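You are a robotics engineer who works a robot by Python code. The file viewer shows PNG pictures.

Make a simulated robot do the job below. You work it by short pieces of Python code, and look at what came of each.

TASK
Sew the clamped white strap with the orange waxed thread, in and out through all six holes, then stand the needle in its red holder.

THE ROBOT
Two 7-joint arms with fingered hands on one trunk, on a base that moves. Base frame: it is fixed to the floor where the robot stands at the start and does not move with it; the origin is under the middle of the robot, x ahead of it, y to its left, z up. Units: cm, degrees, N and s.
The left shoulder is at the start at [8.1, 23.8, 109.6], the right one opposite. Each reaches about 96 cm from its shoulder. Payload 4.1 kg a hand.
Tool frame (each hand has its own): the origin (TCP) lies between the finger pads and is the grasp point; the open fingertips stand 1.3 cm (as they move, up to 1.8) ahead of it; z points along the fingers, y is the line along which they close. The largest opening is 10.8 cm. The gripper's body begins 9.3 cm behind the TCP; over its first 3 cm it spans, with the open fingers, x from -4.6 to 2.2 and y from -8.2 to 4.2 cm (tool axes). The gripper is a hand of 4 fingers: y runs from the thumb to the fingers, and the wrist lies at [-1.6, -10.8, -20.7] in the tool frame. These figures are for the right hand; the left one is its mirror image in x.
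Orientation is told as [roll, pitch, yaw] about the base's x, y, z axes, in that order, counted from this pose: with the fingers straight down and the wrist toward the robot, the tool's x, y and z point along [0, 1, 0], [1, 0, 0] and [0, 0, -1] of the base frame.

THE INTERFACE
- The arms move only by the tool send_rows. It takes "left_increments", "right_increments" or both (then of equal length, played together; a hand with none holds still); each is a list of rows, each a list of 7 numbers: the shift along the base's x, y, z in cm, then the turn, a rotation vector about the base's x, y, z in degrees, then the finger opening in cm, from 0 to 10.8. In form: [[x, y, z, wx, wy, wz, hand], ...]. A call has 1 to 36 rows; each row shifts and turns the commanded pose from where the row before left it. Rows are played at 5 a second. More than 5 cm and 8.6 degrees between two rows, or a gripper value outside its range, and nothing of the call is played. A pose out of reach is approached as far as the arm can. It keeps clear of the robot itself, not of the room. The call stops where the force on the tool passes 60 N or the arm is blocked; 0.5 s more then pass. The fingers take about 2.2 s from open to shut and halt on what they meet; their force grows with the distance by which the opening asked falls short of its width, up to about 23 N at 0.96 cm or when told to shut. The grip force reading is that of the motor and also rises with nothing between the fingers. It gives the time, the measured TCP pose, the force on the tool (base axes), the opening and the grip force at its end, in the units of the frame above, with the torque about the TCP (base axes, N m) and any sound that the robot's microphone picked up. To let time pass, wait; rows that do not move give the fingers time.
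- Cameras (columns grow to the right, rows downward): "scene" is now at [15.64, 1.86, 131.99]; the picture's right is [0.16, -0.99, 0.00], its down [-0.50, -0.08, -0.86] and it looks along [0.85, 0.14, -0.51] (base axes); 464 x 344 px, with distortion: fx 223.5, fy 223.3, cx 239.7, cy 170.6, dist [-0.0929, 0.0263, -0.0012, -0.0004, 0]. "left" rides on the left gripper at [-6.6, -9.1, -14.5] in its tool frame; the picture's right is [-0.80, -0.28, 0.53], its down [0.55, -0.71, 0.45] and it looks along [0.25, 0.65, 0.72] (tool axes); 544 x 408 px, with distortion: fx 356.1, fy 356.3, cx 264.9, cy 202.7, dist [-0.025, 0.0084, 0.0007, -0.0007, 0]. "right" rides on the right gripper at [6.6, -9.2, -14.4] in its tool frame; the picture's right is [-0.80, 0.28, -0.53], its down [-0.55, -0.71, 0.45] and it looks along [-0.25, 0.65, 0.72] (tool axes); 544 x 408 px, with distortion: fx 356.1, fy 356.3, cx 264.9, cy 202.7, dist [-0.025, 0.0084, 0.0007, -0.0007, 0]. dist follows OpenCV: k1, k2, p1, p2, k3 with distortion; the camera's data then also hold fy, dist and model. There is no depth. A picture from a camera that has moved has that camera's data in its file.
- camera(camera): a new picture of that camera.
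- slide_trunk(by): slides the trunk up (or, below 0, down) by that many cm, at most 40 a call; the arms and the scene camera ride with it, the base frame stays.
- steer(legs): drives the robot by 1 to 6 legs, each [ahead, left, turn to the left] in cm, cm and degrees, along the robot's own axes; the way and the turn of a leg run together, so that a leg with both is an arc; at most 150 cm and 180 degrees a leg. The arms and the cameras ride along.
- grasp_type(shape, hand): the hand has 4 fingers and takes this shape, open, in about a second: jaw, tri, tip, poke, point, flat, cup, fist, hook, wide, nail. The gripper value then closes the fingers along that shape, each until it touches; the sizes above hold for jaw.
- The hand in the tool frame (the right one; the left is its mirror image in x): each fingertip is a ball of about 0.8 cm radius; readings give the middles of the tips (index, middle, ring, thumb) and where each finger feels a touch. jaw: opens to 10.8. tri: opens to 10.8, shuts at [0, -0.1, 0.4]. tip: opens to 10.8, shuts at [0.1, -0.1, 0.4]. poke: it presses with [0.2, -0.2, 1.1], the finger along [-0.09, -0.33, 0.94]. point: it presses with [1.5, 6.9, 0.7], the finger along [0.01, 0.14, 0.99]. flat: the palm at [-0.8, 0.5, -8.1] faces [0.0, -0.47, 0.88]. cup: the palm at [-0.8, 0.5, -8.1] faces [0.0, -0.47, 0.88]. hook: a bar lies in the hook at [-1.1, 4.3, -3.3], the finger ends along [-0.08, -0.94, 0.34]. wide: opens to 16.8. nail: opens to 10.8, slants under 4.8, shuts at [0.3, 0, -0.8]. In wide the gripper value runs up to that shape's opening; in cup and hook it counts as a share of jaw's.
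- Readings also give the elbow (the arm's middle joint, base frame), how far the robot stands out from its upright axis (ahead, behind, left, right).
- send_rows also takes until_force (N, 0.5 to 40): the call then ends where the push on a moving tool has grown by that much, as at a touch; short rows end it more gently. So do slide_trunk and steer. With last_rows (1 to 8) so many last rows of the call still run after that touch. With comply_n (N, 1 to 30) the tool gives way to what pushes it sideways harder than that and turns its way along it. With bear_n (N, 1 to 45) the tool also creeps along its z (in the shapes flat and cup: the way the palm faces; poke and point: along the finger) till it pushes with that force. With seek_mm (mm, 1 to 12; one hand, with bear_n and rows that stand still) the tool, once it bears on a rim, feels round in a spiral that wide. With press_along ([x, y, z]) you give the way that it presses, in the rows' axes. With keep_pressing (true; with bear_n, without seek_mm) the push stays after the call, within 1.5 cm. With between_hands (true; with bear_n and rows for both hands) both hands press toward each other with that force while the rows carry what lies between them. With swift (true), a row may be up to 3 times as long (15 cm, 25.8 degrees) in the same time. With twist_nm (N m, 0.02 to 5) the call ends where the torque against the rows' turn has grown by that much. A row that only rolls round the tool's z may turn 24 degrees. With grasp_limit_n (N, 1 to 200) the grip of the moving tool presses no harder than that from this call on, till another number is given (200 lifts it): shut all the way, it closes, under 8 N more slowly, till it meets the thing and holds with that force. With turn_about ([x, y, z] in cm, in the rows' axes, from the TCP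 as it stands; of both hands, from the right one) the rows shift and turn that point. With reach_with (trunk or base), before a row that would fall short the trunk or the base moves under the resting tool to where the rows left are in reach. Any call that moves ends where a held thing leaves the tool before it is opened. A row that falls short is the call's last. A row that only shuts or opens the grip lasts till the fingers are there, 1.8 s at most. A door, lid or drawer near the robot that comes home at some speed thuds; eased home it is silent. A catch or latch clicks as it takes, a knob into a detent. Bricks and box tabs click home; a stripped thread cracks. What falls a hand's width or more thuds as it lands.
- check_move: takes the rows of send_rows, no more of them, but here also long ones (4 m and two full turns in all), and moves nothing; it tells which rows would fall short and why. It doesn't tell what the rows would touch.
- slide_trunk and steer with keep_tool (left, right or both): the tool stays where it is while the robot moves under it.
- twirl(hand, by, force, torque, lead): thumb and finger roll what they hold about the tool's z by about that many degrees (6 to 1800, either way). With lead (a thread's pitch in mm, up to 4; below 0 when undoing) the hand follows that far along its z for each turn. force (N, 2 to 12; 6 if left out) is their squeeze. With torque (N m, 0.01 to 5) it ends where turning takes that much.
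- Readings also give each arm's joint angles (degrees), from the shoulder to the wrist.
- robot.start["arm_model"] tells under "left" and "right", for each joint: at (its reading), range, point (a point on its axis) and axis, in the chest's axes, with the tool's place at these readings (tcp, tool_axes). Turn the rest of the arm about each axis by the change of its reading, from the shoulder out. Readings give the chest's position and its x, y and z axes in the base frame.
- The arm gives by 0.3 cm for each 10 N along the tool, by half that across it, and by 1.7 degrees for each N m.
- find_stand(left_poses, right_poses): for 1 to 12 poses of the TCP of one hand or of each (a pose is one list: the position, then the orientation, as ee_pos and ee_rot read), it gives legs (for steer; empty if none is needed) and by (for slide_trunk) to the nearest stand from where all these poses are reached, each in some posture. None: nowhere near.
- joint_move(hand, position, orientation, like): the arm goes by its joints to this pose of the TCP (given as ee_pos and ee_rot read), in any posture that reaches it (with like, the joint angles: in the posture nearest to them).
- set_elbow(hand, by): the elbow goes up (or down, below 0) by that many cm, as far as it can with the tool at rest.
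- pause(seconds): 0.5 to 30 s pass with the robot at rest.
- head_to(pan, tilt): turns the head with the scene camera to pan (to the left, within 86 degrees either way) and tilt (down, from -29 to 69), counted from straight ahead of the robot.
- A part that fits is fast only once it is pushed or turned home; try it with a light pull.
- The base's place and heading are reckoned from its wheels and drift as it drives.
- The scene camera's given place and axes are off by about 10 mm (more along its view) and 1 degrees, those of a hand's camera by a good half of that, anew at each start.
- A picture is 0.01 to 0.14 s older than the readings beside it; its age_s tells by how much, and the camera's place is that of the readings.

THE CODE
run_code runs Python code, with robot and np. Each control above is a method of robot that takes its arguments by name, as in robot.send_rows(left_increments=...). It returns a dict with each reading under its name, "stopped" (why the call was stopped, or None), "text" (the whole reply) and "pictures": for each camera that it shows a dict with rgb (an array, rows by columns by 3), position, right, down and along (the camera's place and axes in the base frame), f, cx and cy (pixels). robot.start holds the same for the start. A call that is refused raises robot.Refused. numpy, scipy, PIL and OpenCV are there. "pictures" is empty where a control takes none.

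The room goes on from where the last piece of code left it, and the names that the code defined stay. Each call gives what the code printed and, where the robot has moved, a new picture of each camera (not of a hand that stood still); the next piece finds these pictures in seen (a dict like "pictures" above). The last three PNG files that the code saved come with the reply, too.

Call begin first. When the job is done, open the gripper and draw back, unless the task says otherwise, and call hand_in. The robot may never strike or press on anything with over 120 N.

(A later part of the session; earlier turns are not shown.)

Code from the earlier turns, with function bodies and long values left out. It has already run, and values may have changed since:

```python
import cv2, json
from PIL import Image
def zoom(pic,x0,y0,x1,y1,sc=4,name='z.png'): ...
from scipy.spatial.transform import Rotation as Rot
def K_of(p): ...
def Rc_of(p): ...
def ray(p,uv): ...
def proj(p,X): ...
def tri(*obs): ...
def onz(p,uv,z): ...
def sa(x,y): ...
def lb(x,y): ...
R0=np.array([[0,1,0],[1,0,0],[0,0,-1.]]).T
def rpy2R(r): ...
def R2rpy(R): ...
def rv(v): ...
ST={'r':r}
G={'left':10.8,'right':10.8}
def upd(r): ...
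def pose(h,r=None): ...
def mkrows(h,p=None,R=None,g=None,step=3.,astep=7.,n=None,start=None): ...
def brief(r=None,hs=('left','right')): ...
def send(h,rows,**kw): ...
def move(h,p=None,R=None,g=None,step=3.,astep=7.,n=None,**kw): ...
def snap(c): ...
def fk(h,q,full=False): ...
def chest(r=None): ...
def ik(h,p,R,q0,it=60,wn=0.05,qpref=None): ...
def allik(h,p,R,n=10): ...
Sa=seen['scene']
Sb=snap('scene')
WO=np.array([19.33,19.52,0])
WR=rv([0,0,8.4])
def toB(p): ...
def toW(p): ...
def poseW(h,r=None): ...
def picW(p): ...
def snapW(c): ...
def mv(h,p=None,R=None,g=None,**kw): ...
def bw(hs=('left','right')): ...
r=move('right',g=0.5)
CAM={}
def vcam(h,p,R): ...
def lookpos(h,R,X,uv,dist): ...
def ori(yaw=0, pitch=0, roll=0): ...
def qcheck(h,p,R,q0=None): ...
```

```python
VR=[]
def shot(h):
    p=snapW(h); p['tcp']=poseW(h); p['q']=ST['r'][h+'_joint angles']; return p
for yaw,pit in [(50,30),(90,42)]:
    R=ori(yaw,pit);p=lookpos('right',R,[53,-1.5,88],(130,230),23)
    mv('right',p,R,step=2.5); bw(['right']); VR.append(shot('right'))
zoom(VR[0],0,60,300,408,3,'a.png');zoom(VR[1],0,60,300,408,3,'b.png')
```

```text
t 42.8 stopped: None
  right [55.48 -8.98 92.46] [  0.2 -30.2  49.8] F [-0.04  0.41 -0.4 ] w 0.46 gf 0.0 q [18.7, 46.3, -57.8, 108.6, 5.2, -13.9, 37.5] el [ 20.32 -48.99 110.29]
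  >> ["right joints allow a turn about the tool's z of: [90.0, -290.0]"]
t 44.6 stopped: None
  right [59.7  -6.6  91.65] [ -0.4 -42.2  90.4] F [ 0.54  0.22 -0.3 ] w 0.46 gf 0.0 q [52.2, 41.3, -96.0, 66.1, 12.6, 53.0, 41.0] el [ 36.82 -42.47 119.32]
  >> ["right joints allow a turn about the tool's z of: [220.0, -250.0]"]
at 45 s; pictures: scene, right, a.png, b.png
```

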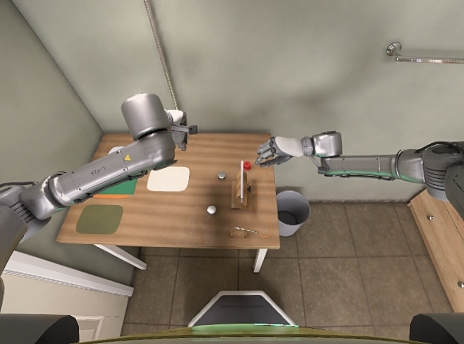

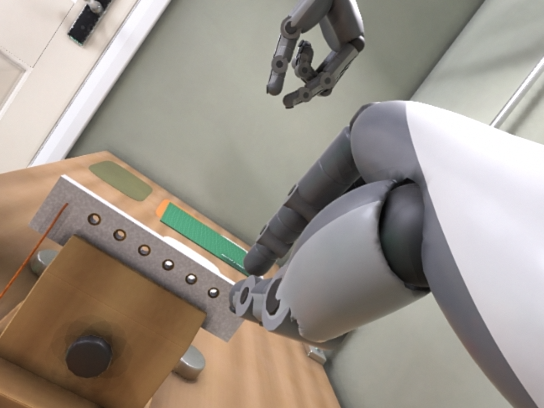

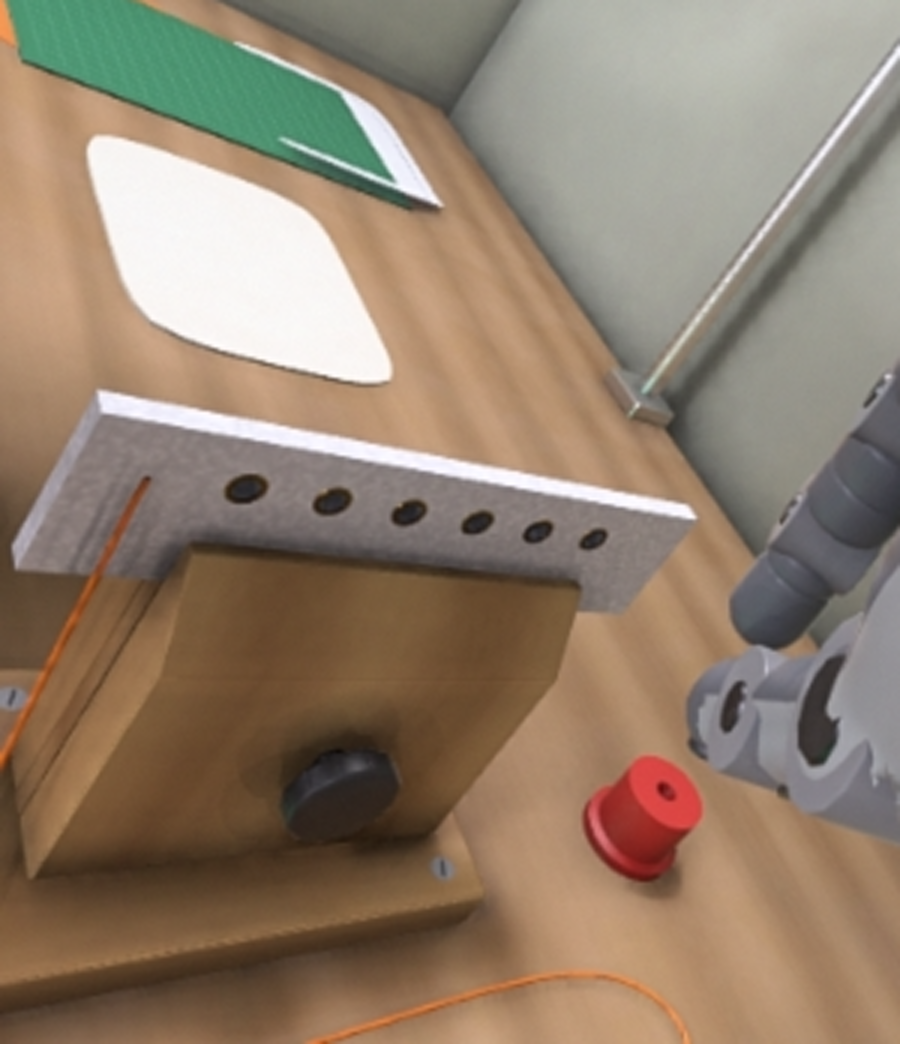

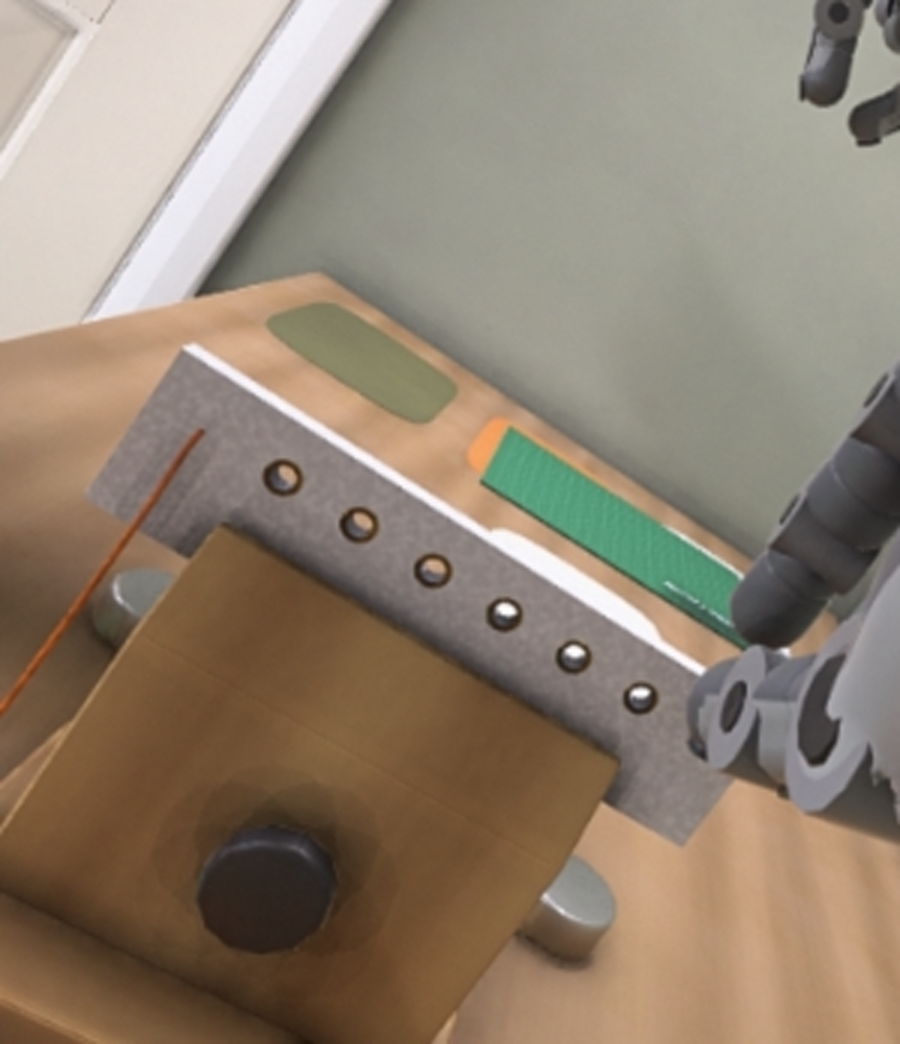

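```python
def uz(x,y,x0,y0,sc): return (x0+(x+.5)/sc-.5,y0+(y+.5)/sc-.5)
A=[(246,489),(333,501),(409,512),(477,522),(538,531),(593,539),(101,414),(693,519),(13,568),(148,481)]
B=[(282,478),(358,524),(433,570),(504,613),(573,656),(640,697),(184,349),None,(88,496),(201,432)]
for a,b in zip(A,B):
    if b: print(tri((VR[0],uz(*a,0,60,3)),(VR[1],uz(*b,0,60,3))))
for yaw,pit,uv,d in [(115,35,(130,230),24),(80,15,(120,150),24),(35,50,(130,300),22),(70,45,(130,120),26)]:
    R=ori(yaw,pit);p=lookpos('right',R,[53,-1.5,88],uv,d);print(p,vcam('right',p,R)['position'],qcheck('right',p,R))
```

```text
(array([50.63, -0.55, 87.1 ]), [0.11, 0.11])
(array([52.41, -0.59, 87.11]), [0.11, 0.11])
(array([54.23, -0.56, 87.06]), [0.09, 0.09])
(array([56.01, -0.6 , 87.05]), [0.08, 0.08])
(array([57.83, -0.61, 87.01]), [0.08, 0.08])
(array([59.64, -0.62, 86.99]), [0.08, 0.08])
(array([47.68, -0.5 , 88.31]), [0.07, 0.07])
(array([47.64, -0.39, 84.54]), [0.07, 0.07])
(array([48.84, -0.66, 87.1 ]), [0.1, 0.1])
[61.4  -3.64 92.71] [ 62.21 -20.62  99.22] (array([  60.,   19., -100.,   21.,   -5.,   89.,   51.]), np.float64(0.0), 19, array([ 41.65, -27.54, 117.82]))
[61.74 -9.14 91.32] [ 53.21 -20.38 102.82] (array([ 61.,  47., -99.,  77., -13.,  25.,  73.]), np.float64(0.0), 48, array([ 39.02, -44.39, 125.61]))
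[52.71 -7.23 93.8 ] [ 35.19 -11.63  96.02] (array([ -8.,  20., -35., 110.,   4.,  -5.,   8.]), np.float64(0.0), 34, array([  3.96, -35.21,  99.73]))
[ 60.06 -13.6   86.13] [ 48.32 -27.01  89.81] (array([ 34.,  43., -78.,  67.,  14.,  44.,  34.]), np.float64(0.0), 65, array([ 28.64, -46.06, 112.88]))
at 45 s; pictures: none, as the robot has not moved
```

```python
SC=np.array([54.5,-0.3,87.])
def survey(h,lst,out):
    sg=1 if h=='right' else -1
    for yaw,pit,rol,uv,d in lst:
        R=ori(sg*yaw,pit,sg*rol);u=uv if sg>0 else (2*264.9-uv[0],uv[1])
        p=lookpos(h,R,SC,u,d)
        assert (abs(p[1])>4.5 or p[2]>92) and p[2]>83,p
        mv(h,p,R,step=2.5); upd(robot.pause(seconds=0.5)); bw([h]); out.append(shot(h))
lst=[(105,30,0,(130,230),25),(75,42,0,(130,130),27),(75,12,0,(120,160),25),(30,45,0,(130,290),24),(10,10,40,(110,200),24),(20,0,55,(110,260),26)]
survey('right',lst,VR)
mv('right',[56,-22,100],ori(20,10,10))
VL=[]
survey('left',[(50,30,0,(130,230),24),(90,42,0,(130,230),24)]+lst,VL)
def sheet(ps,name,cols=4,sc=0.7):
    ims=[cv2.resize(p['rgb'] if isinstance(p,dict) else p,None,fx=sc,fy=sc,interpolation=cv2.INTER_AREA if sc<1 else cv2.INTER_CUBIC) for p in ps]
    while len(ims)%cols: ims.append(ims[0]*0)
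    Image.fromarray(np.vstack([np.hstack(ims[i:i+cols]) for i in range(0,len(ims),cols)])).save(name)
sheet(VR,'a.png');sheet(VL,'b.png')
```

```text
t 46.7 stopped: None
  right [62.46 -4.37 92.69] [  0.2 -29.9 105.1] F [-0.11  0.62 -0.7 ] w 0.46 gf 0.1 q [64.9, 31.6, -108.4, 49.7, 5.5, 64.3, 50.7] el [ 42.55 -35.01 123.45]
t 48.8 stopped: None
  right [ 62.07 -12.75  86.35] [  0.3 -41.7  74.5] F [ 0.17 -0.23 -0.7 ] w 0.46 gf 0.1 q [42.3, 42.3, -87.9, 62.9, 17.4, 47.1, 35.6] el [ 32.53 -44.6  115.72]
t 50.9 stopped: None
  right [62.33 -8.69 91.78] [  0.1 -12.2  75.3] F [-0.   -0.71 -0.4 ] w 0.46 gf 0.1 q [68.8, 47.4, -110.3, 85.1, 8.0, 14.5, 61.5] el [ 40.63 -43.22 129.7 ]
t 53.5 stopped: None
  right [52.57 -6.84 93.52] [ -0.1 -45.1  29.7] F [-0.48  0.17 -0.1 ] w 0.46 gf 0.1 q [-7.5, 19.2, -36.1, 106.4, -34.1, -9.7, 45.6] el [  4.22 -34.79  99.72]
t 56.6 stopped: None
  right [ 52.75 -11.24  85.75] [40.5 -7.7  3.5] F [ 0.07 -0.21  0.1 ] w 0.46 gf 0.0 q [6.6, 38.5, -47.5, 105.0, 13.0, -22.9, 69.0] el [ 13.22 -45.8  105.37]
t 58.4 stopped: None
  right [ 57.97 -11.57  87.16] [54.9 -0.2 20. ] F [1.18 0.43 0.2 ] w 0.46 gf 0.0 q [51.2, 50.2, -101.5, 86.3, 47.7, 20.5, 79.6] el [ 34.63 -47.85 122.02]
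t 64.3 stopped: None
  left [56.36  7.97 91.75] [ -0.5 -30.  -49.5] F [-1.04 -0.86 -0.1 ] w 0.69 gf 0.0 q [20.3, 45.0, -58.9, 106.4, 4.4, -13.6, 38.9] el [ 21.26  48.06 110.19]
t 66.5 stopped: None
  left [61.22  5.55 90.96] [  0.3 -42.  -90.4] F [-0.42 -0.14  0.7 ] w 0.69 gf 0.0 q [52.5, 38.0, -96.0, 60.4, 12.7, 55.2, 42.0] el [ 37.92  40.59 118.41]
t 68.7 stopped: None
  left [62.46  3.8  92.45] [   0.3  -30.2 -105.1] F [-1.12 -0.04 -0.8 ] w 0.69 gf 0.1 q [64.2, 31.6, -107.3, 49.7, 4.9, 63.9, 50.5] el [ 42.62  34.8  122.89]
t 70.7 stopped: None
  left [62.06 12.19 86.01] [  0.1 -41.8 -75.1] F [ 0.65 -0.4   1.3 ] w 0.69 gf 0.0 q [41.9, 41.7, -87.3, 62.1, 16.4, 47.5, 35.8] el [ 32.5   44.04 114.9 ]
t 73.2 stopped: None
  left [62.17  8.37 91.65] [ -0.1 -12.2 -74.9] F [0.24 0.27 0.2 ] w 0.69 gf 0.1 q [68.4, 47.5, -109.8, 85.6, 7.1, 13.7, 62.4] el [ 40.49  43.45 129.57]
t 76.0 stopped: None
  left [52.47  6.23 93.3 ] [ -0.  -44.8 -30.1] F [0.37 1.16 0.  ] w 0.69 gf 0.0 q [-7.2, 19.3, -36.6, 106.1, -35.3, -9.8, 47.1] el [ 4.34 35.11 99.59]
t 78.6 stopped: None
  left [52.53 10.7  85.87] [-40.3  -7.6  -3.4] F [ 0.21 -0.64  0.  ] w 0.69 gf 0.1 q [6.6, 38.2, -48.0, 105.0, 11.2, -22.9, 70.6] el [ 13.34  45.64 105.21]
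t 80.3 stopped: None
  left [57.93 10.92 87.15] [-55.2  -0.2 -20. ] F [0.67 0.41 0.5 ] w 0.69 gf 0.2 q [50.3, 49.6, -100.4, 86.0, 47.3, 20.1, 79.3] el [ 34.28  47.17 121.63]
at 80 s; pictures: scene, right, left, a.png, b.png
```

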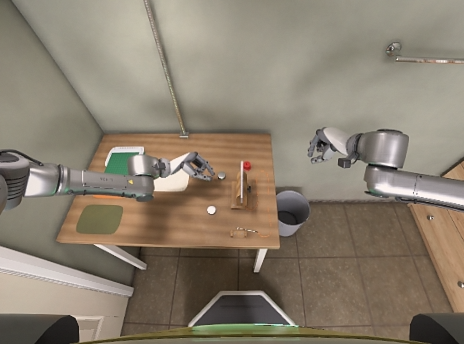

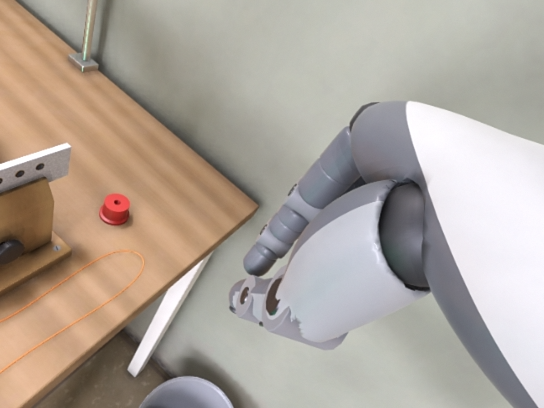

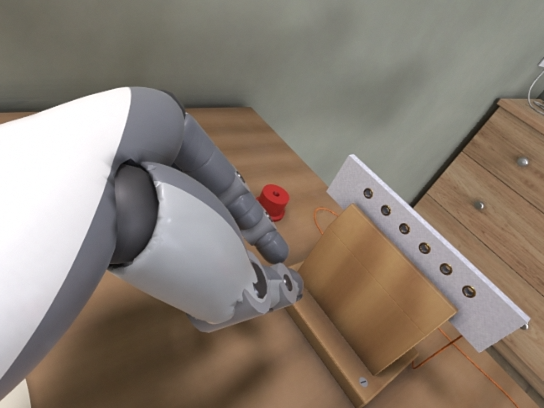

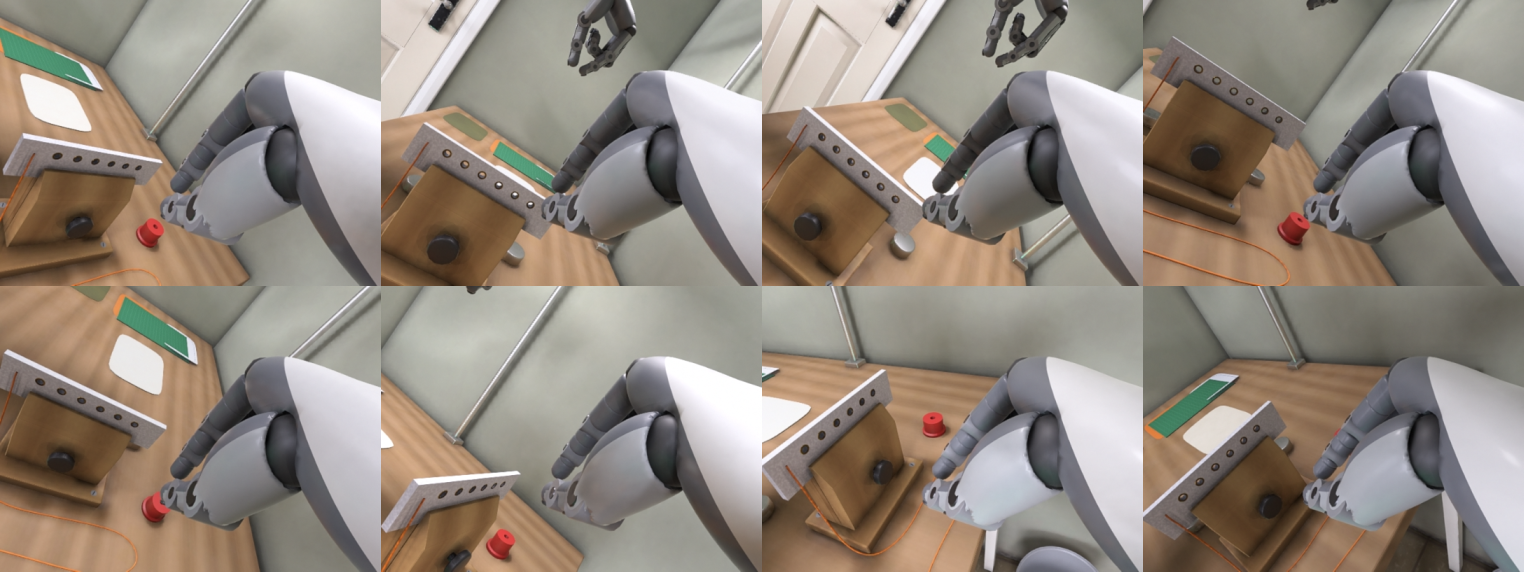

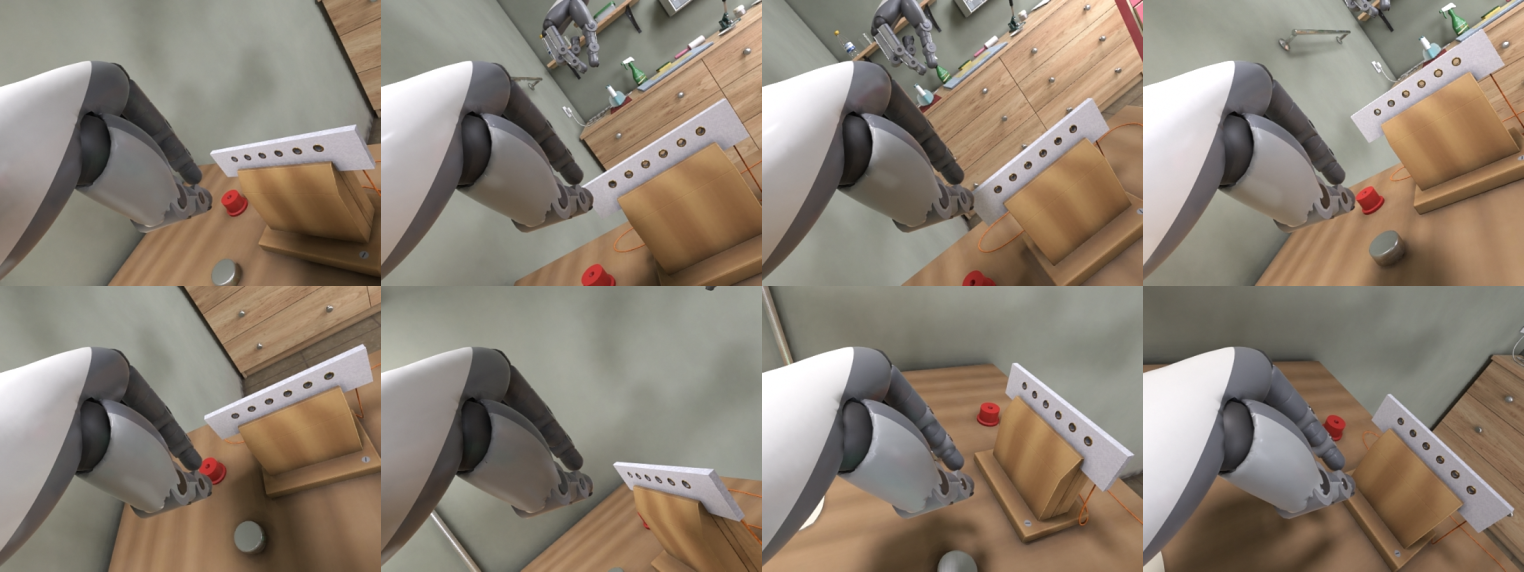

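```python
def rect(p,y,x0=46,x1=64,z0=83.5,z1=90,s=40):
    xs=x0+np.arange(int((x1-x0)*s))/s; zs=z1-np.arange(int((z1-z0)*s))/s
    X,Z=np.meshgrid(xs,zs);P=np.stack([X.ravel(),np.full(X.size,y),Z.ravel()],1)
    uv=fproj(p,P).reshape(X.shape+(2,)).astype(np.float32)
    return cv2.remap(p['rgb'],uv[...,0],uv[...,1],cv2.INTER_CUBIC)
def fproj(p,X):
    Xc=(np.atleast_2d(X)-p['position'])@Rc_of(p);x=Xc[:,0]/Xc[:,2];y=Xc[:,1]/Xc[:,2]
    k1,k2,p1,p2,k3=p['dist'];r2=x*x+y*y;f=1+k1*r2+k2*r2*r2
    xd=x*f+2*p1*x*y+p2*(r2+2*x*x);yd=y*f+p1*(r2+2*y*y)+2*p2*x*y
    return np.stack([p['f']*xd+p['cx'],p['fy']*yd+p['cy']],1)
def findholes(p,y,win=0.8,s=40,H0=None):
    im=rect(p,y);g=im[...,2].astype(np.float32)
    n=25;yy,xx=np.mgrid[-n:n+1,-n:n+1];rr=np.hypot(xx,yy)/s
    inner=np.exp(-((rr-0.33)/0.045)**2);outer=np.exp(-((rr-0.48)/0.05)**2)
    T=outer/outer.sum()-inner/inner.sum()
    sc=cv2.filter2D(np.log(g+10),-1,T.astype(np.float32))
    H0=np.array([[50.63+1.8*i,87.05] for i in range(6)]) if H0 is None else H0
    c=np.stack([(H0[:,0]-46)*s,(90-H0[:,1])*s],1).round().astype(int);w=int(win*s)
    tot=sum(sc[b-w:b+w+1,a-w:a+w+1] for a,b in c);j,i=np.unravel_index(tot.argmax(),tot.shape)
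    out=[];vis=im.copy();scs=[]
    for a,b in c+[i-w,j-w]:
        k=9;sub=sc[b-k:b+k+1,a-k:a+k+1];j,i=np.unravel_index(sub.argmax(),sub.shape);a+=i-k;b+=j-k
        dx=0.5*(sc[b,a-1]-sc[b,a+1])/(sc[b,a-1]-2*sc[b,a]+sc[b,a+1]-1e-9);dy=0.5*(sc[b-1,a]-sc[b+1,a])/(sc[b-1,a]-2*sc[b,a]+sc[b+1,a]-1e-9)
        out.append([46+(a+np.clip(dx,-1,1))/s,y,90-(b+np.clip(dy,-1,1))/s]);scs.append(sc[b,a]);cv2.circle(vis,(int(a),int(b)),2,(255,0,0),-1);cv2.circle(vis,(int(a),int(b)),22,(0,255,0),1)
    out=np.array(out);return fproj(p,out),out,vis,np.array(scs)
vs=[]
for V,y in [(VR,-0.6),(VL,0.0)]:
    for p in V:
        p['holes'],o,vis,sc=findholes(p,y);vs.append(vis);print(o.mean(0),o[-1,0]-o[0,0],sc)
sheet(vs[:8],'a.png',2,1);sheet(vs[8:],'b.png',2,1)
```

```text
[55.14 -0.6  87.15] 9.072389677166939 [1.05 0.92 0.91 0.85 0.84 0.74]
[55.1  -0.6  86.97] 9.034250422986226 [1.   0.99 0.95 0.85 0.79 0.84]
[55.1  -0.6  86.69] 9.100039557367566 [0.95 0.93 0.93 1.   1.   0.98]
[55.28 -0.6  87.11] 8.983907289430505 [0.97 0.89 0.89 0.87 0.89 0.89]
[55.18 -0.6  87.  ] 9.06753620877862 [1.02 0.99 0.93 0.91 0.86 0.87]
[54.4  -0.6  87.58] 8.845620033890015 [0.84 0.77 0.75 0.7  0.56 0.54]
[55.15 -0.6  87.65] 8.905779379233714 [0.98 0.92 0.96 0.87 0.9  0.82]
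[55.16 -0.6  87.8 ] 8.839750892296436 [0.99 0.95 0.95 0.91 0.86 0.84]
[54.67  0.   87.99] 8.748310371674599 [1.03 0.95 0.87 0.72 0.28 0.05]
[54.89  0.   87.55] 8.9167108502239 [1.23 1.1  1.08 1.05 1.06 1.04]
[54.7   0.   87.52] 9.042238609492777 [1.12 1.1  1.08 1.06 1.08 1.09]
[54.81  0.   87.63] 8.794658429734412 [1.1  1.13 1.07 0.96 0.95 0.87]
[54.88  0.   87.71] 8.750231890752907 [1.06 0.99 0.98 0.95 0.88 0.8 ]
[54.26  0.   86.73] 8.843343512341377 [0.33 0.08 0.1  0.09 0.08 0.07]
[55.26  0.   86.65] 9.10234726145864 [0.21 0.07 0.1  0.07 0.09 0.08]
[55.5   0.   86.54] 9.21545067671687 [0.11 0.05 0.07 0.05 0.08 0.09]
at 80 s; pictures: a.png, b.png
```

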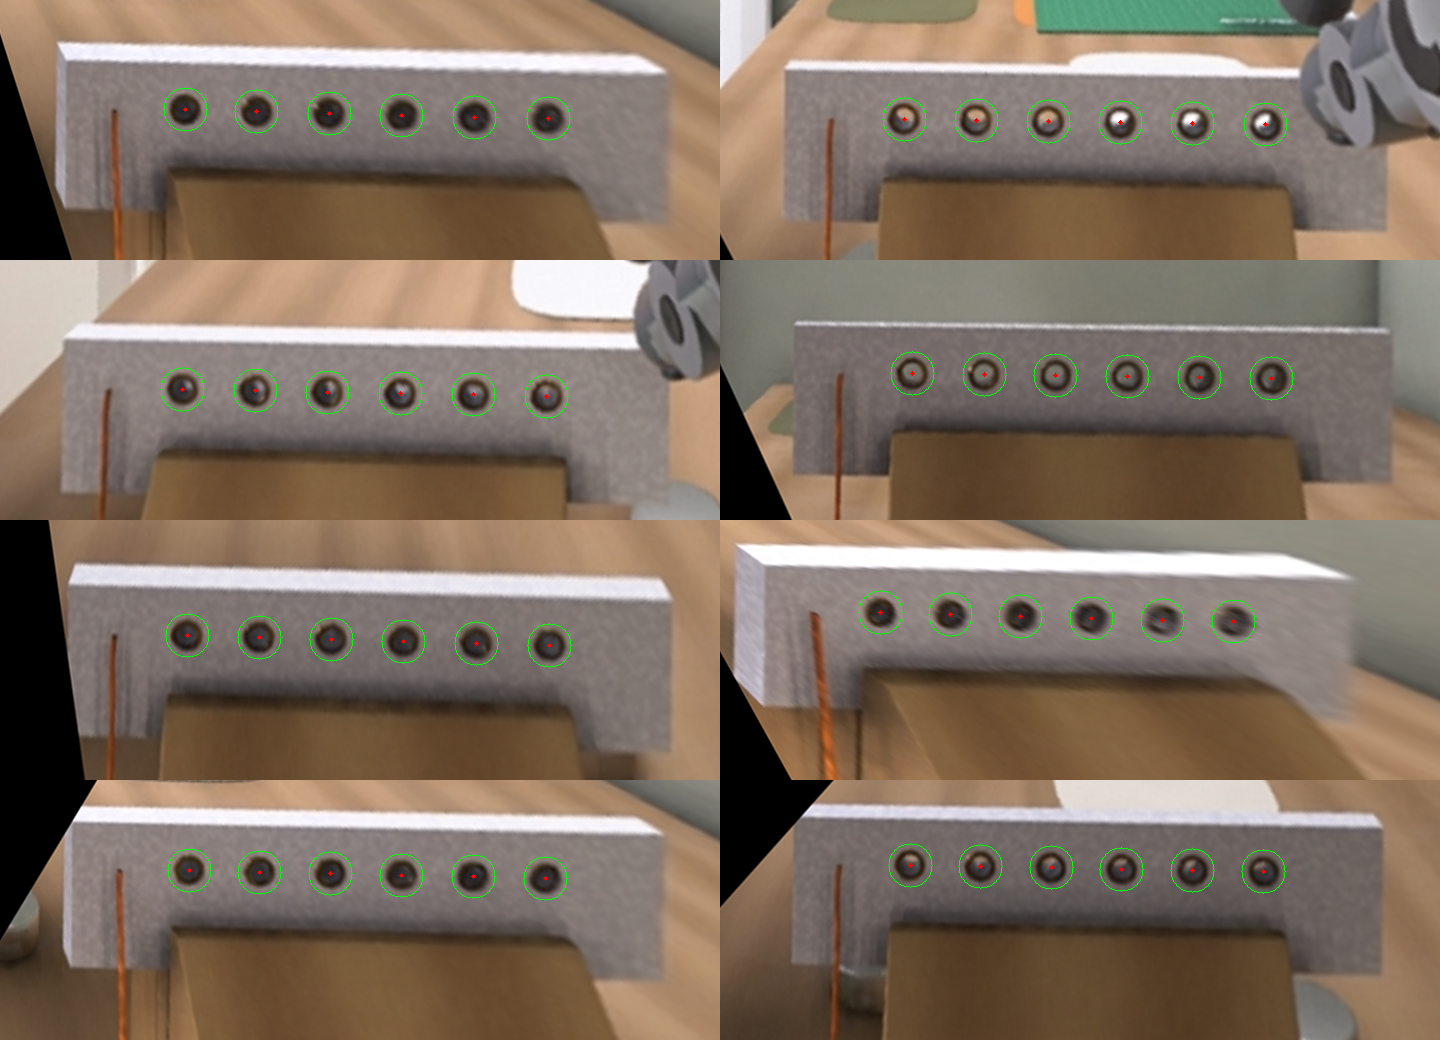

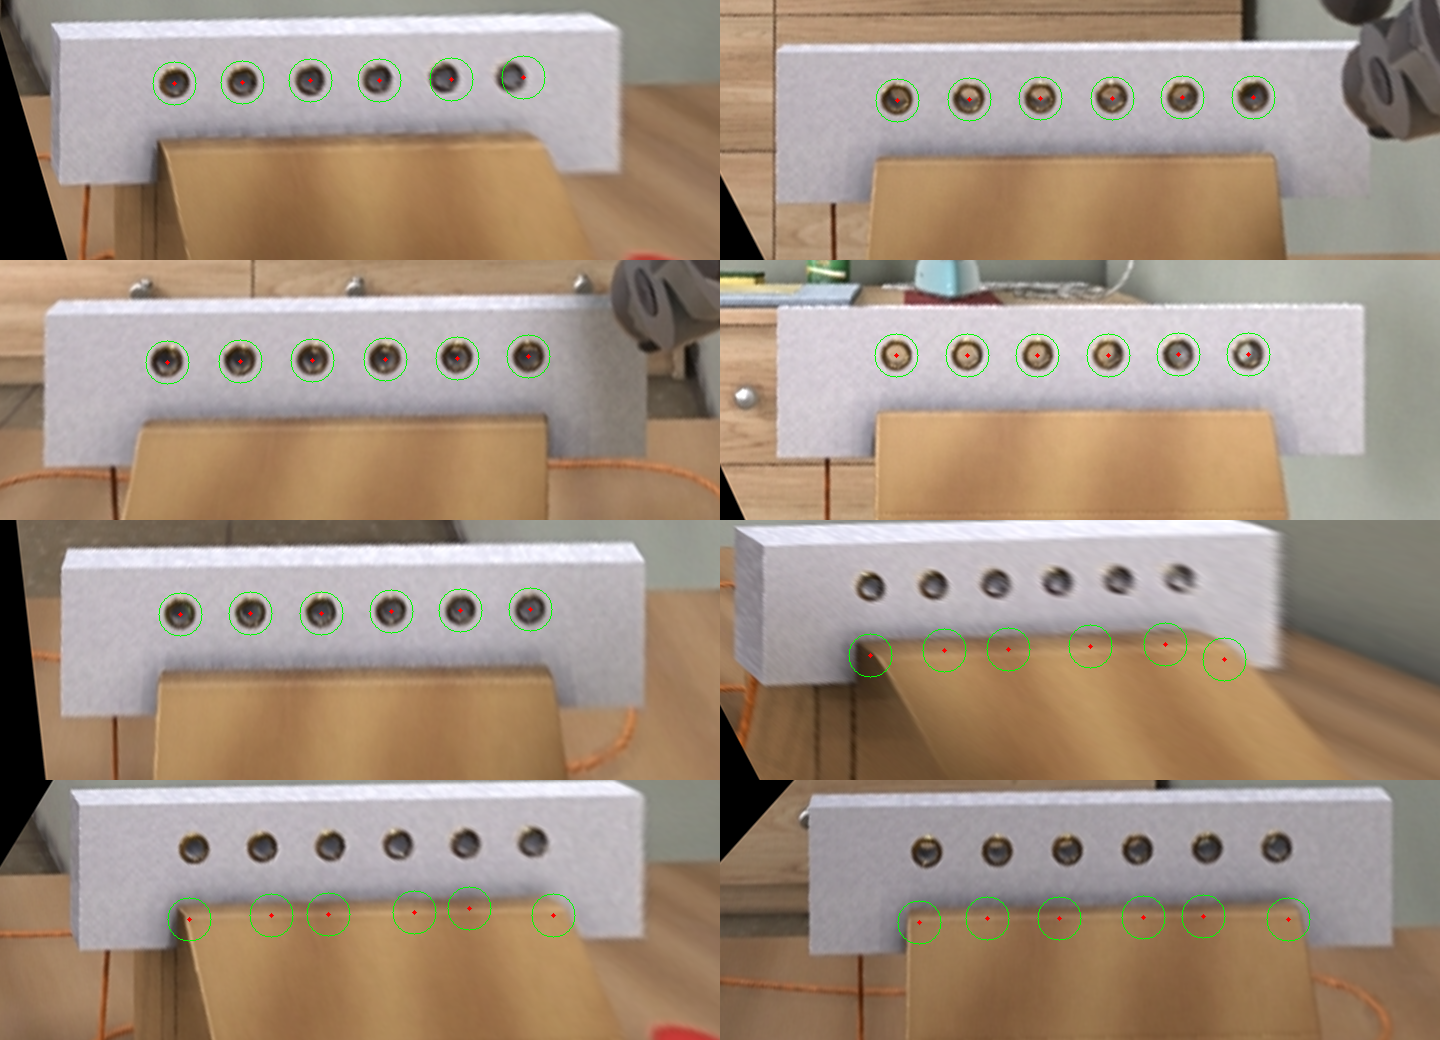

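```python
from scipy.optimize import least_squares
def corr(p,c):
    q=dict(p);M=Rc_of(p);q['position']=p['position']+M@c[:3];M=M@rv(c[3:6]);q['right'],q['down'],q['along']=M.T;return q
def holes3(sp,side):
    x0,z0,yR,yL,yaw,pitch,slope=sp[:7];k=np.arange(6)-2.5
    return np.stack([x0+k*pitch,(yR if side=='right' else yL)+k*pitch*np.tan(np.radians(yaw)),z0+k*pitch*np.tan(np.radians(slope))],1)
def res(x,Vs,prior=True):
    out=[]
    for h,V,c in [('right',Vs[0],x[:6]),('left',Vs[1],x[6:12])]:
        for p in V: out.append((fproj(corr(p,c),holes3(x[12:],h))-p['holes']).ravel())
    if prior: out.append(np.r_[x[:3]/0.6,x[3:6]/0.7,x[6:9]/0.6,x[9:12]/0.7,x[18]/0.1]*0.7)
    return np.concatenate(out)
x0=np.r_[np.zeros(12),55.1,87.1,-0.6,0,0,1.8,0]
f=least_squares(res,x0,args=([VR,VL[1:5]],),loss='soft_l1');X=f.x;print(X,np.sqrt((res(X,[VR,VL[1:5]],False)**2).mean()))
for it in range(2):
    for h,V,c in [('right',VR,X[:6]),('left',VL,X[6:12])]:
        H=holes3(X[12:],h)
        for p in V:
            p['holes'],o,vis,sc=findholes(corr(p,c),H[:,1].mean(),win=0.9,H0=H[:,[0,2]])
            if it: print(h,(o-H).mean(0),sc.min().round(2))
    f=least_squares(res,X,args=([VR,VL],),loss='soft_l1');X=f.x;print(X,np.sqrt((res(X,[VR,VL],False)**2).mean()))
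cov=np.linalg.inv(f.jac.T@f.jac);print(np.sqrt(np.diag(cov)))
for h,V in [('right',VR),('left',VL)]:
    for p in V: print(h,p['tcp'][1].T@(p['position']-p['tcp'][0]))
```

```text
[ 0.63  0.02 -0.06  0.5  -0.13 -1.11 -0.23 -0.08 -0.34 -1.63 -0.85  0.29 55.57 87.39 -0.75  0.19 -0.2   1.8   0.11] 0.7180962890534328
[ 0.68 -0.04 -0.11  0.41 -0.2  -1.14 -0.44  0.05 -0.29 -1.12 -0.48  0.16 55.56 87.42 -0.76 -0.01 -0.21  1.81  0.05] 0.7559549734578871
right [0.04 0.   0.01] 0.75
right [ 0.01  0.   -0.01] 0.79
right [ 0.05  0.   -0.15] 0.93
right [0.   0.   0.01] 0.86
right [-0.02  0.    0.05] 0.85
right [-0.2   0.    0.16] 0.56
right [ 0.05  0.   -0.04] 0.86
right [-0.03  0.   -0.02] 0.85
left [-0.01  0.   -0.01] 0.78
left [ 0.06  0.   -0.05] 1.1
left [-0.09  0.    0.  ] 1.08
left [0.   0.   0.07] 0.91
left [ 0.03  0.   -0.05] 0.88
left [-0.08  0.    0.08] 0.51
left [-0.07  0.    0.05] 0.79
left [-0.02  0.   -0.06] 0.94
[ 0.68 -0.04 -0.11  0.41 -0.19 -1.14 -0.44  0.05 -0.29 -1.12 -0.48  0.16 55.56 87.42 -0.76 -0.01 -0.2   1.81  0.05] 0.756364453558166
[0.18 0.19 0.1  0.39 0.42 0.22 0.18 0.2  0.11 0.41 0.42 0.24 0.02 0.02 0.02 0.03 0.34 0.01 0.13]
right [  6.44  -9.17 -14.5 ]
right [  6.57  -9.19 -14.62]
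right [  6.59  -9.24 -14.43]
right [  6.54  -9.11 -14.47]
right [  6.55  -9.25 -14.41]
right [  6.63  -9.05 -14.42]
right [  6.55  -9.   -14.47]
right [  6.5   -9.03 -14.47]
left [ -6.6   -9.08 -14.67]
left [ -6.47  -9.31 -14.58]
left [ -6.65  -9.15 -14.69]
left [ -6.62  -9.03 -14.67]
left [ -6.56  -9.16 -14.48]
left [ -6.62  -9.05 -14.46]
left [ -6.56  -9.17 -14.48]
left [ -6.48  -9.22 -14.47]
at 80 s; pictures: none, as the robot has not moved
```

```python
for h,V in [('right',VR),('left',VL)]:
    CAM[h]['t']=np.mean([p['tcp'][1].T@(p['position']-p['tcp'][0]) for p in V],0)
    Rs=Rot.from_matrix([p['tcp'][1].T@Rc_of(p) for p in V]);CAM[h]['R']=Rs.mean().as_matrix()
    print(CAM[h]['t'],(Rs*Rs.mean().inv()).as_rotvec(degrees=True).std(0))
def alt(h,p):
    q=vcam(h,*p['tcp']);q['holes']=p['holes'];return q
V2=[[alt('right',p) for p in VR],[alt('left',p) for p in VL]]
f2=least_squares(res,X,args=(V2,),loss='soft_l1');print(f2.x,np.sqrt((res(f2.x,V2,False)**2).mean()))
CC={'right':X[:6].copy(),'left':X[6:12].copy()};SP=X[12:].copy()
def cshot(h):
    p=corr(shot(h),CC[h]);p['h']=h;return p
mv('left',[54,22,100],ori(-20,10,-10))
NV=[]
for yaw,pit,rol,uv,d in [(40,0,0,(125,220),24),(0,-10,20,(125,220),24),(80,0,0,(125,240),24)]:
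    R=ori(yaw,pit,rol);p=lookpos('right',R,[41,-3,77.3],uv,d);print(p,qcheck('right',p,R))
```

```text
[  6.55  -9.13 -14.47] [0.07 0.1  0.08]
[ -6.57  -9.15 -14.56] [0.05 0.06 0.07]
[ 0.04 -0.04 -0.11  0.31  1.16 -0.62 -0.61  0.49 -0.23 -0.11 -0.07  0.19 55.57 87.4  -0.63 -0.   -1.19  1.8   0.09] 0.6264692068980425
[ 44.17 -10.02  84.03] (array([ 25.,  46., -77., 117.,   5., -51.,  52.]), np.float64(0.0), 27, array([ 23.38, -48.51, 111.5 ]))
[ 40.12 -12.35  81.33] (array([  9.,  45., -65., 118.,   4., -54.,  82.]), np.float64(0.0), 26, array([ 14.03, -48.8 , 107.86]))
[47.42 -5.31 84.51] (array([ 51.,  45., -93., 109.,  45., -29.,  10.]), np.float64(0.0), 35, array([ 35.7 , -44.88, 120.09]))
at 82 s; pictures: scene, left
```

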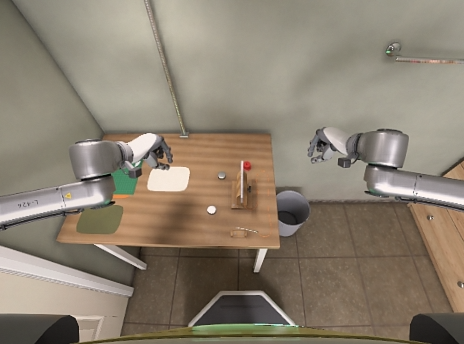

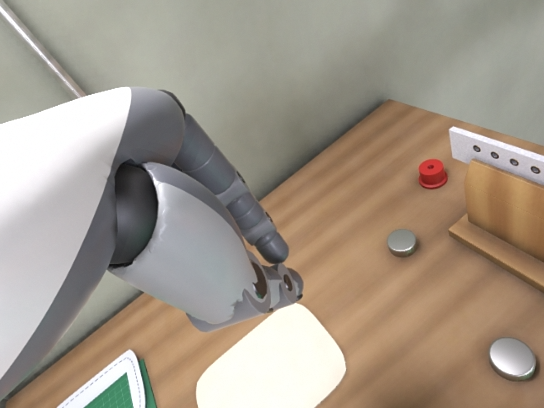

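```python
NV=[]
mv('right',[46,-16,95],ori(20,0,10))
for yaw,pit,rol,uv,d in [(0,-10,20,(125,220),28),(40,0,0,(125,220),26),(80,0,0,(125,240),27)]:
    R=ori(yaw,pit,rol);p=lookpos('right',R,[40,-4,77.3],uv,d);print(p)
    mv('right',p,R,step=2.5);upd(robot.pause(seconds=0.5));bw(['right']);NV.append(cshot('right'))
for i,p in enumerate(NV): zoom(p,0,110,270,360,4,'abc'[i]+'.png')
```

```text
[ 37.89 -14.79  84.86]
t 86.4 stopped: None
  right [ 37.99 -14.79  84.87] [20.2  9.7  3.7] F [-0.24  0.44  1.1 ] w 0.46 gf 0.1 q [11.0, 53.8, -69.2, 126.3, 2.5, -54.3, 88.8] el [ 14.47 -52.95 112.37]
[ 42.5  -11.67  85.8 ]
t 88.7 stopped: None
  right [ 42.32 -11.86  85.75] [ 0.1  0.1 39.6] F [-0.68 -0.51 -0.5 ] w 0.46 gf 0.2 q [29.3, 52.3, -84.0, 122.7, 1.0, -50.2, 61.0] el [ 24.27 -50.91 115.2 ]
[46.22 -7.58 87.22]
t 90.7 stopped: None
  right [46.28 -7.43 87.13] [-0.1 -0.1 80. ] F [ 0.28 -0.85  0.1 ] w 0.46 gf 0.0 q [61.3, 50.0, -107.3, 114.6, 31.5, -20.3, 28.6] el [ 37.88 -45.93 126.69]
at 91 s; pictures: scene, right, a.png, b.png, c.png
```

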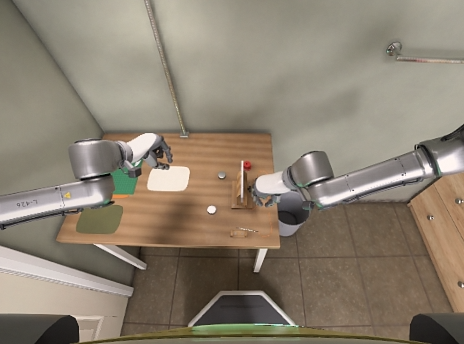

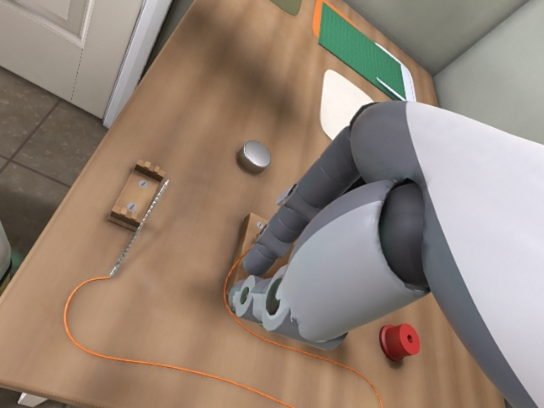

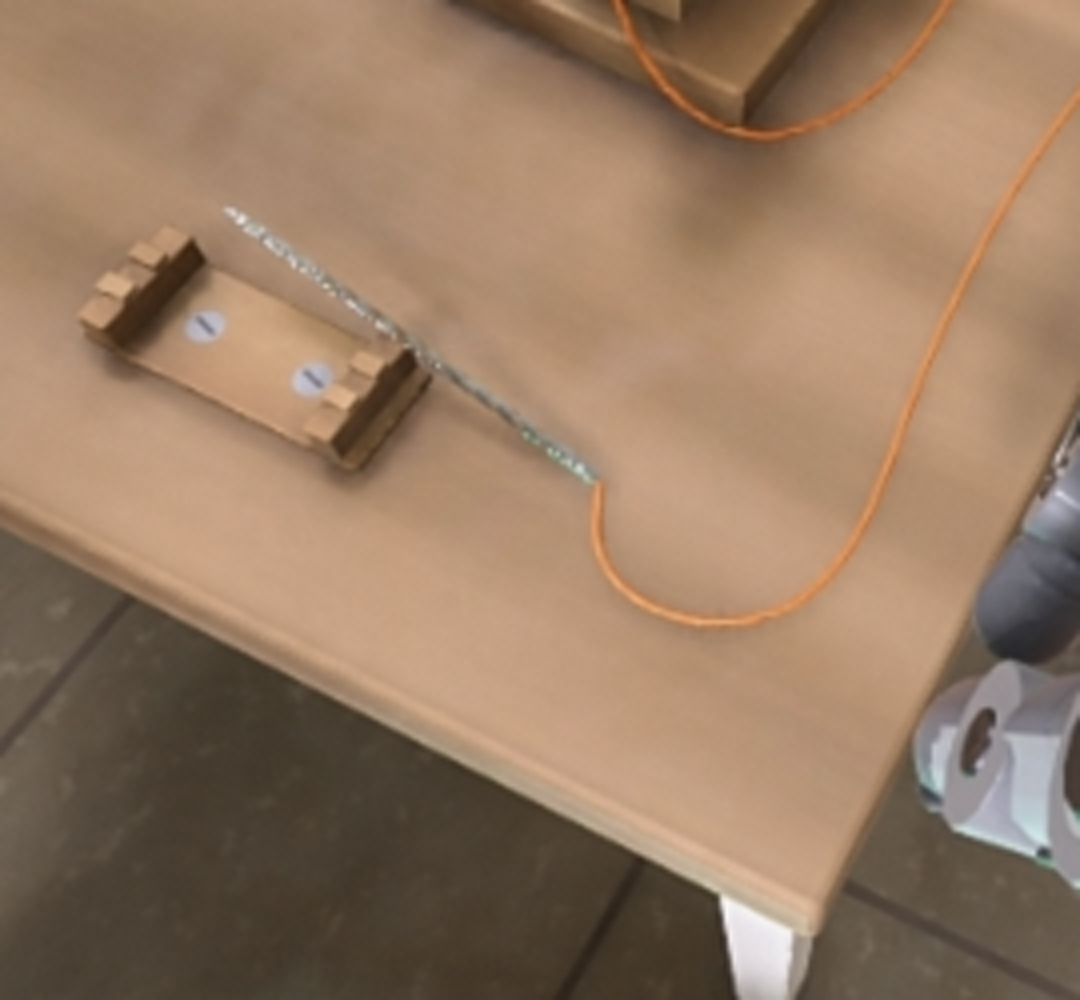

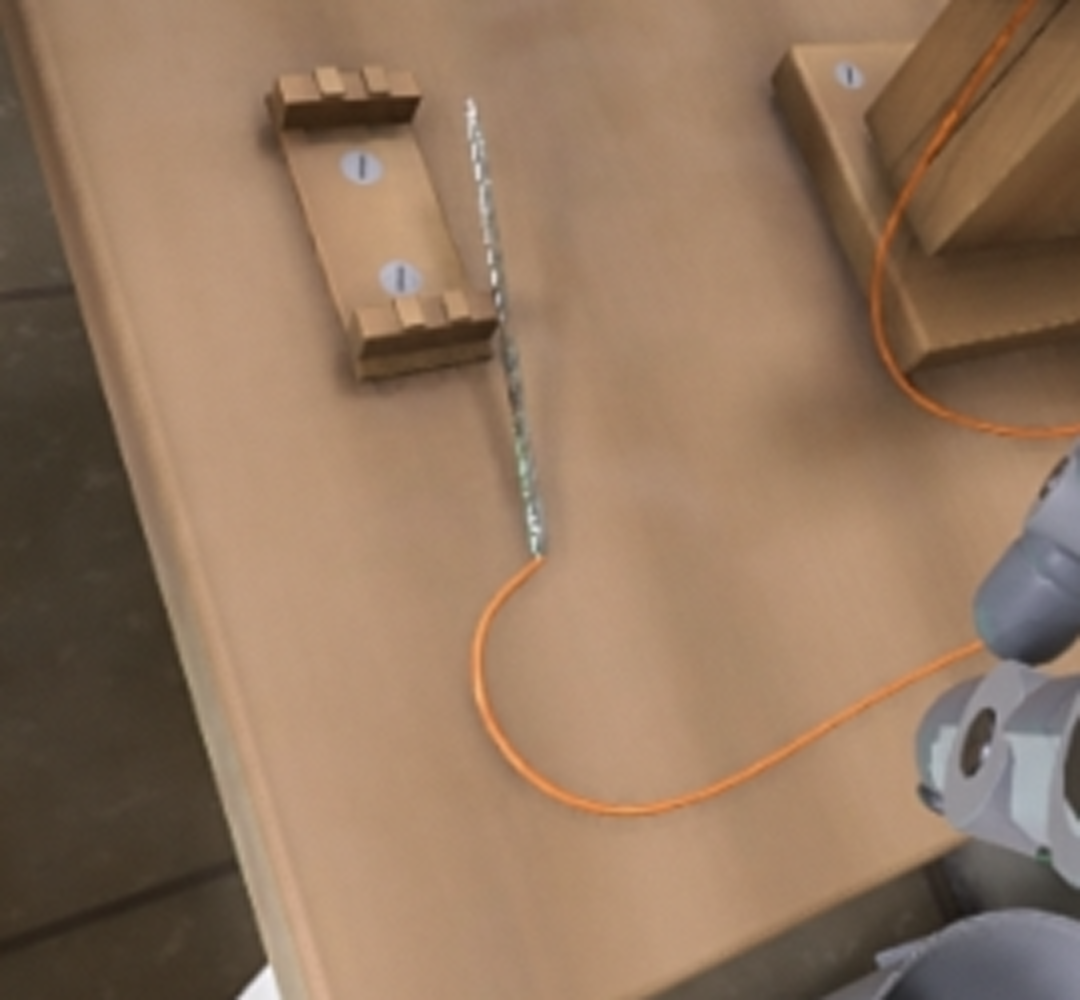

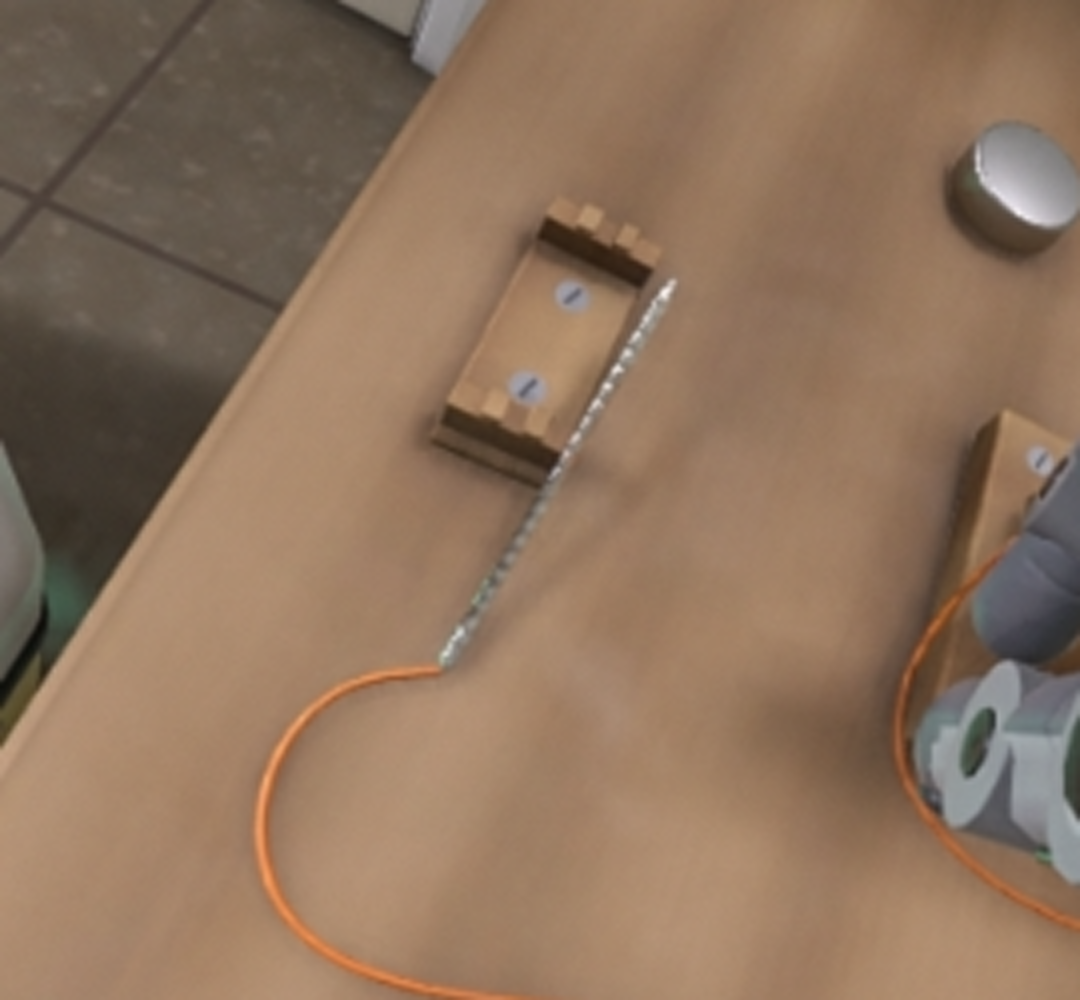

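```python
def T3(*uvs,V=None,o=(0,110,4)):
    V=V or NV
    return tri(*[(p,uz(*uv,*o)) for p,uv in zip(V,uvs) if uv is not None])
tipW=T3((224,209),(470,96),(674,279));eyeW=T3((598,483),(540,556),(444,668))
print('tip',tipW,'eye',eyeW,np.linalg.norm(tipW[0]-eyeW[0]))
print('screw1',T3((205,326),(362,167),(573,296)))
print('screw2',T3((312,379),(400,278),(527,388)))
print('post top corner near right',T3((333,440),(359,341),(444,402)))
print('post top corner far right',T3((412,347),(498,318),None))
print('post bottom near right',T3((352,472),(360,380),(432,440)))
print('left post far right top corner',T3((192,238),(420,94),(655,267)))
print('clamp base corner',T3((745,92),(920,355),None),'screw',T3(None,(849,75),(1041,461)))
print('table corner',T3((818,925),None,None) if 0 else onz(NV[0],uz(815,920,0,110,4),77.0))
```

```text
tip (array([41.52,  1.97, 78.59]), [0.07, 0.05, 0.03]) eye (array([40.83, -6.03, 76.08]), [0.07, 0.05, 0.02]) 8.412893036104936
screw1 (array([40.04,  2.  , 76.46]), [0.09, 0.06, 0.03])
screw2 (array([40.02, -0.41, 76.48]), [0.1, 0.05, 0.05])
post top corner near right (array([38.8 , -1.97, 77.44]), [0.09, 0.08, 0.02])
post top corner far right (array([40.91, -2.22, 77.95]), [0.02, 0.02])
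post bottom near right (array([38.91, -2.06, 76.1 ]), [0.13, 0.09, 0.04])
left post far right top corner (array([41.22,  2.96, 77.28]), [0.05, 0.05, 0.01])
clamp base corner (array([50.05, -3.96, 76.77]), [0.14, 0.14]) screw (array([50.83,  2.81, 77.43]), [0.02, 0.02])
table corner [ 35.35 -13.56  77.  ]
at 91 s; pictures: none, as the robot has not moved
```

```python
mv('right',[44,-10,97],ori(30,0,0))
mv('right',[52,-3,103],ori(0,10,15),g=0.3);bw(['right']);print(ST['r']['right_fingertips'])
pR,RR=poseW('right')
HV=[]
for yaw,pit,uv,d in [(-90,65,(400,230),26),(-45,60,(400,230),25)]:
    R=ori(yaw,pit);p=lookpos('left',R,pR+[0,0,2],uv,d);print(p,qcheck('left',p,R))
    mv('left',p,R,step=2.5);upd(robot.pause(seconds=0.5));bw(['left']);HV.append(cshot('left'))
for i,p in enumerate(HV): zoom(p,284,100,544,330,4,'ab'[i]+'.png')
```

```text
t 94.5 stopped: None
  right [ 51.97  -2.9  102.95] [15.1 -9.5 -2.1] F [-0.19 -0.58  0.2 ] w 0.4 gf 0.0 q [39.5, 37.4, -72.3, 130.7, 0.6, -87.2, 96.9] el [ 32.63 -42.17 113.48]
  >> ["right joints allow a turn about the tool's z of: [30.0, -270.0]"]
[[0.08, 0.94, 0.54], [-0.89, -0.35, -5.12], [-2.7, -0.74, -6.07], [0.13, -1.04, 0.3]]
[ 58.84   6.02 106.17] (array([ 40.,  43., -67.,  74.,   3.,  62.,  52.]), np.float64(0.0), 53, array([ 32.25,  44.83, 115.55]))
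t 97.9 stopped: None
  left [ 58.85   6.16 106.14] [  0.2 -64.8 -89.8] F [ 0.66  1.02 -0.3 ] w 0.69 gf 0.1 q [40.7, 44.4, -68.8, 76.8, 5.1, 59.9, 50.2] el [ 32.41  45.76 116.42]
[ 51.32   7.45 106.89] (array([ -2.,  33., -37., 121.,  -6.,  -0.,  31.]), np.float64(0.0), 23, array([  8.  ,  43.38, 103.23]))
t 100.3 stopped: None
  left [ 51.4    7.26 107.09] [  0.6 -59.9 -45.6] F [-0.64 -0.21  0.5 ] w 0.69 gf 0.1 q [-2.1, 33.4, -36.8, 122.2, -3.3, -1.4, 27.9] el [  7.8   43.26 103.32]
at 100 s; pictures: scene, right, left, a.png, b.png
```

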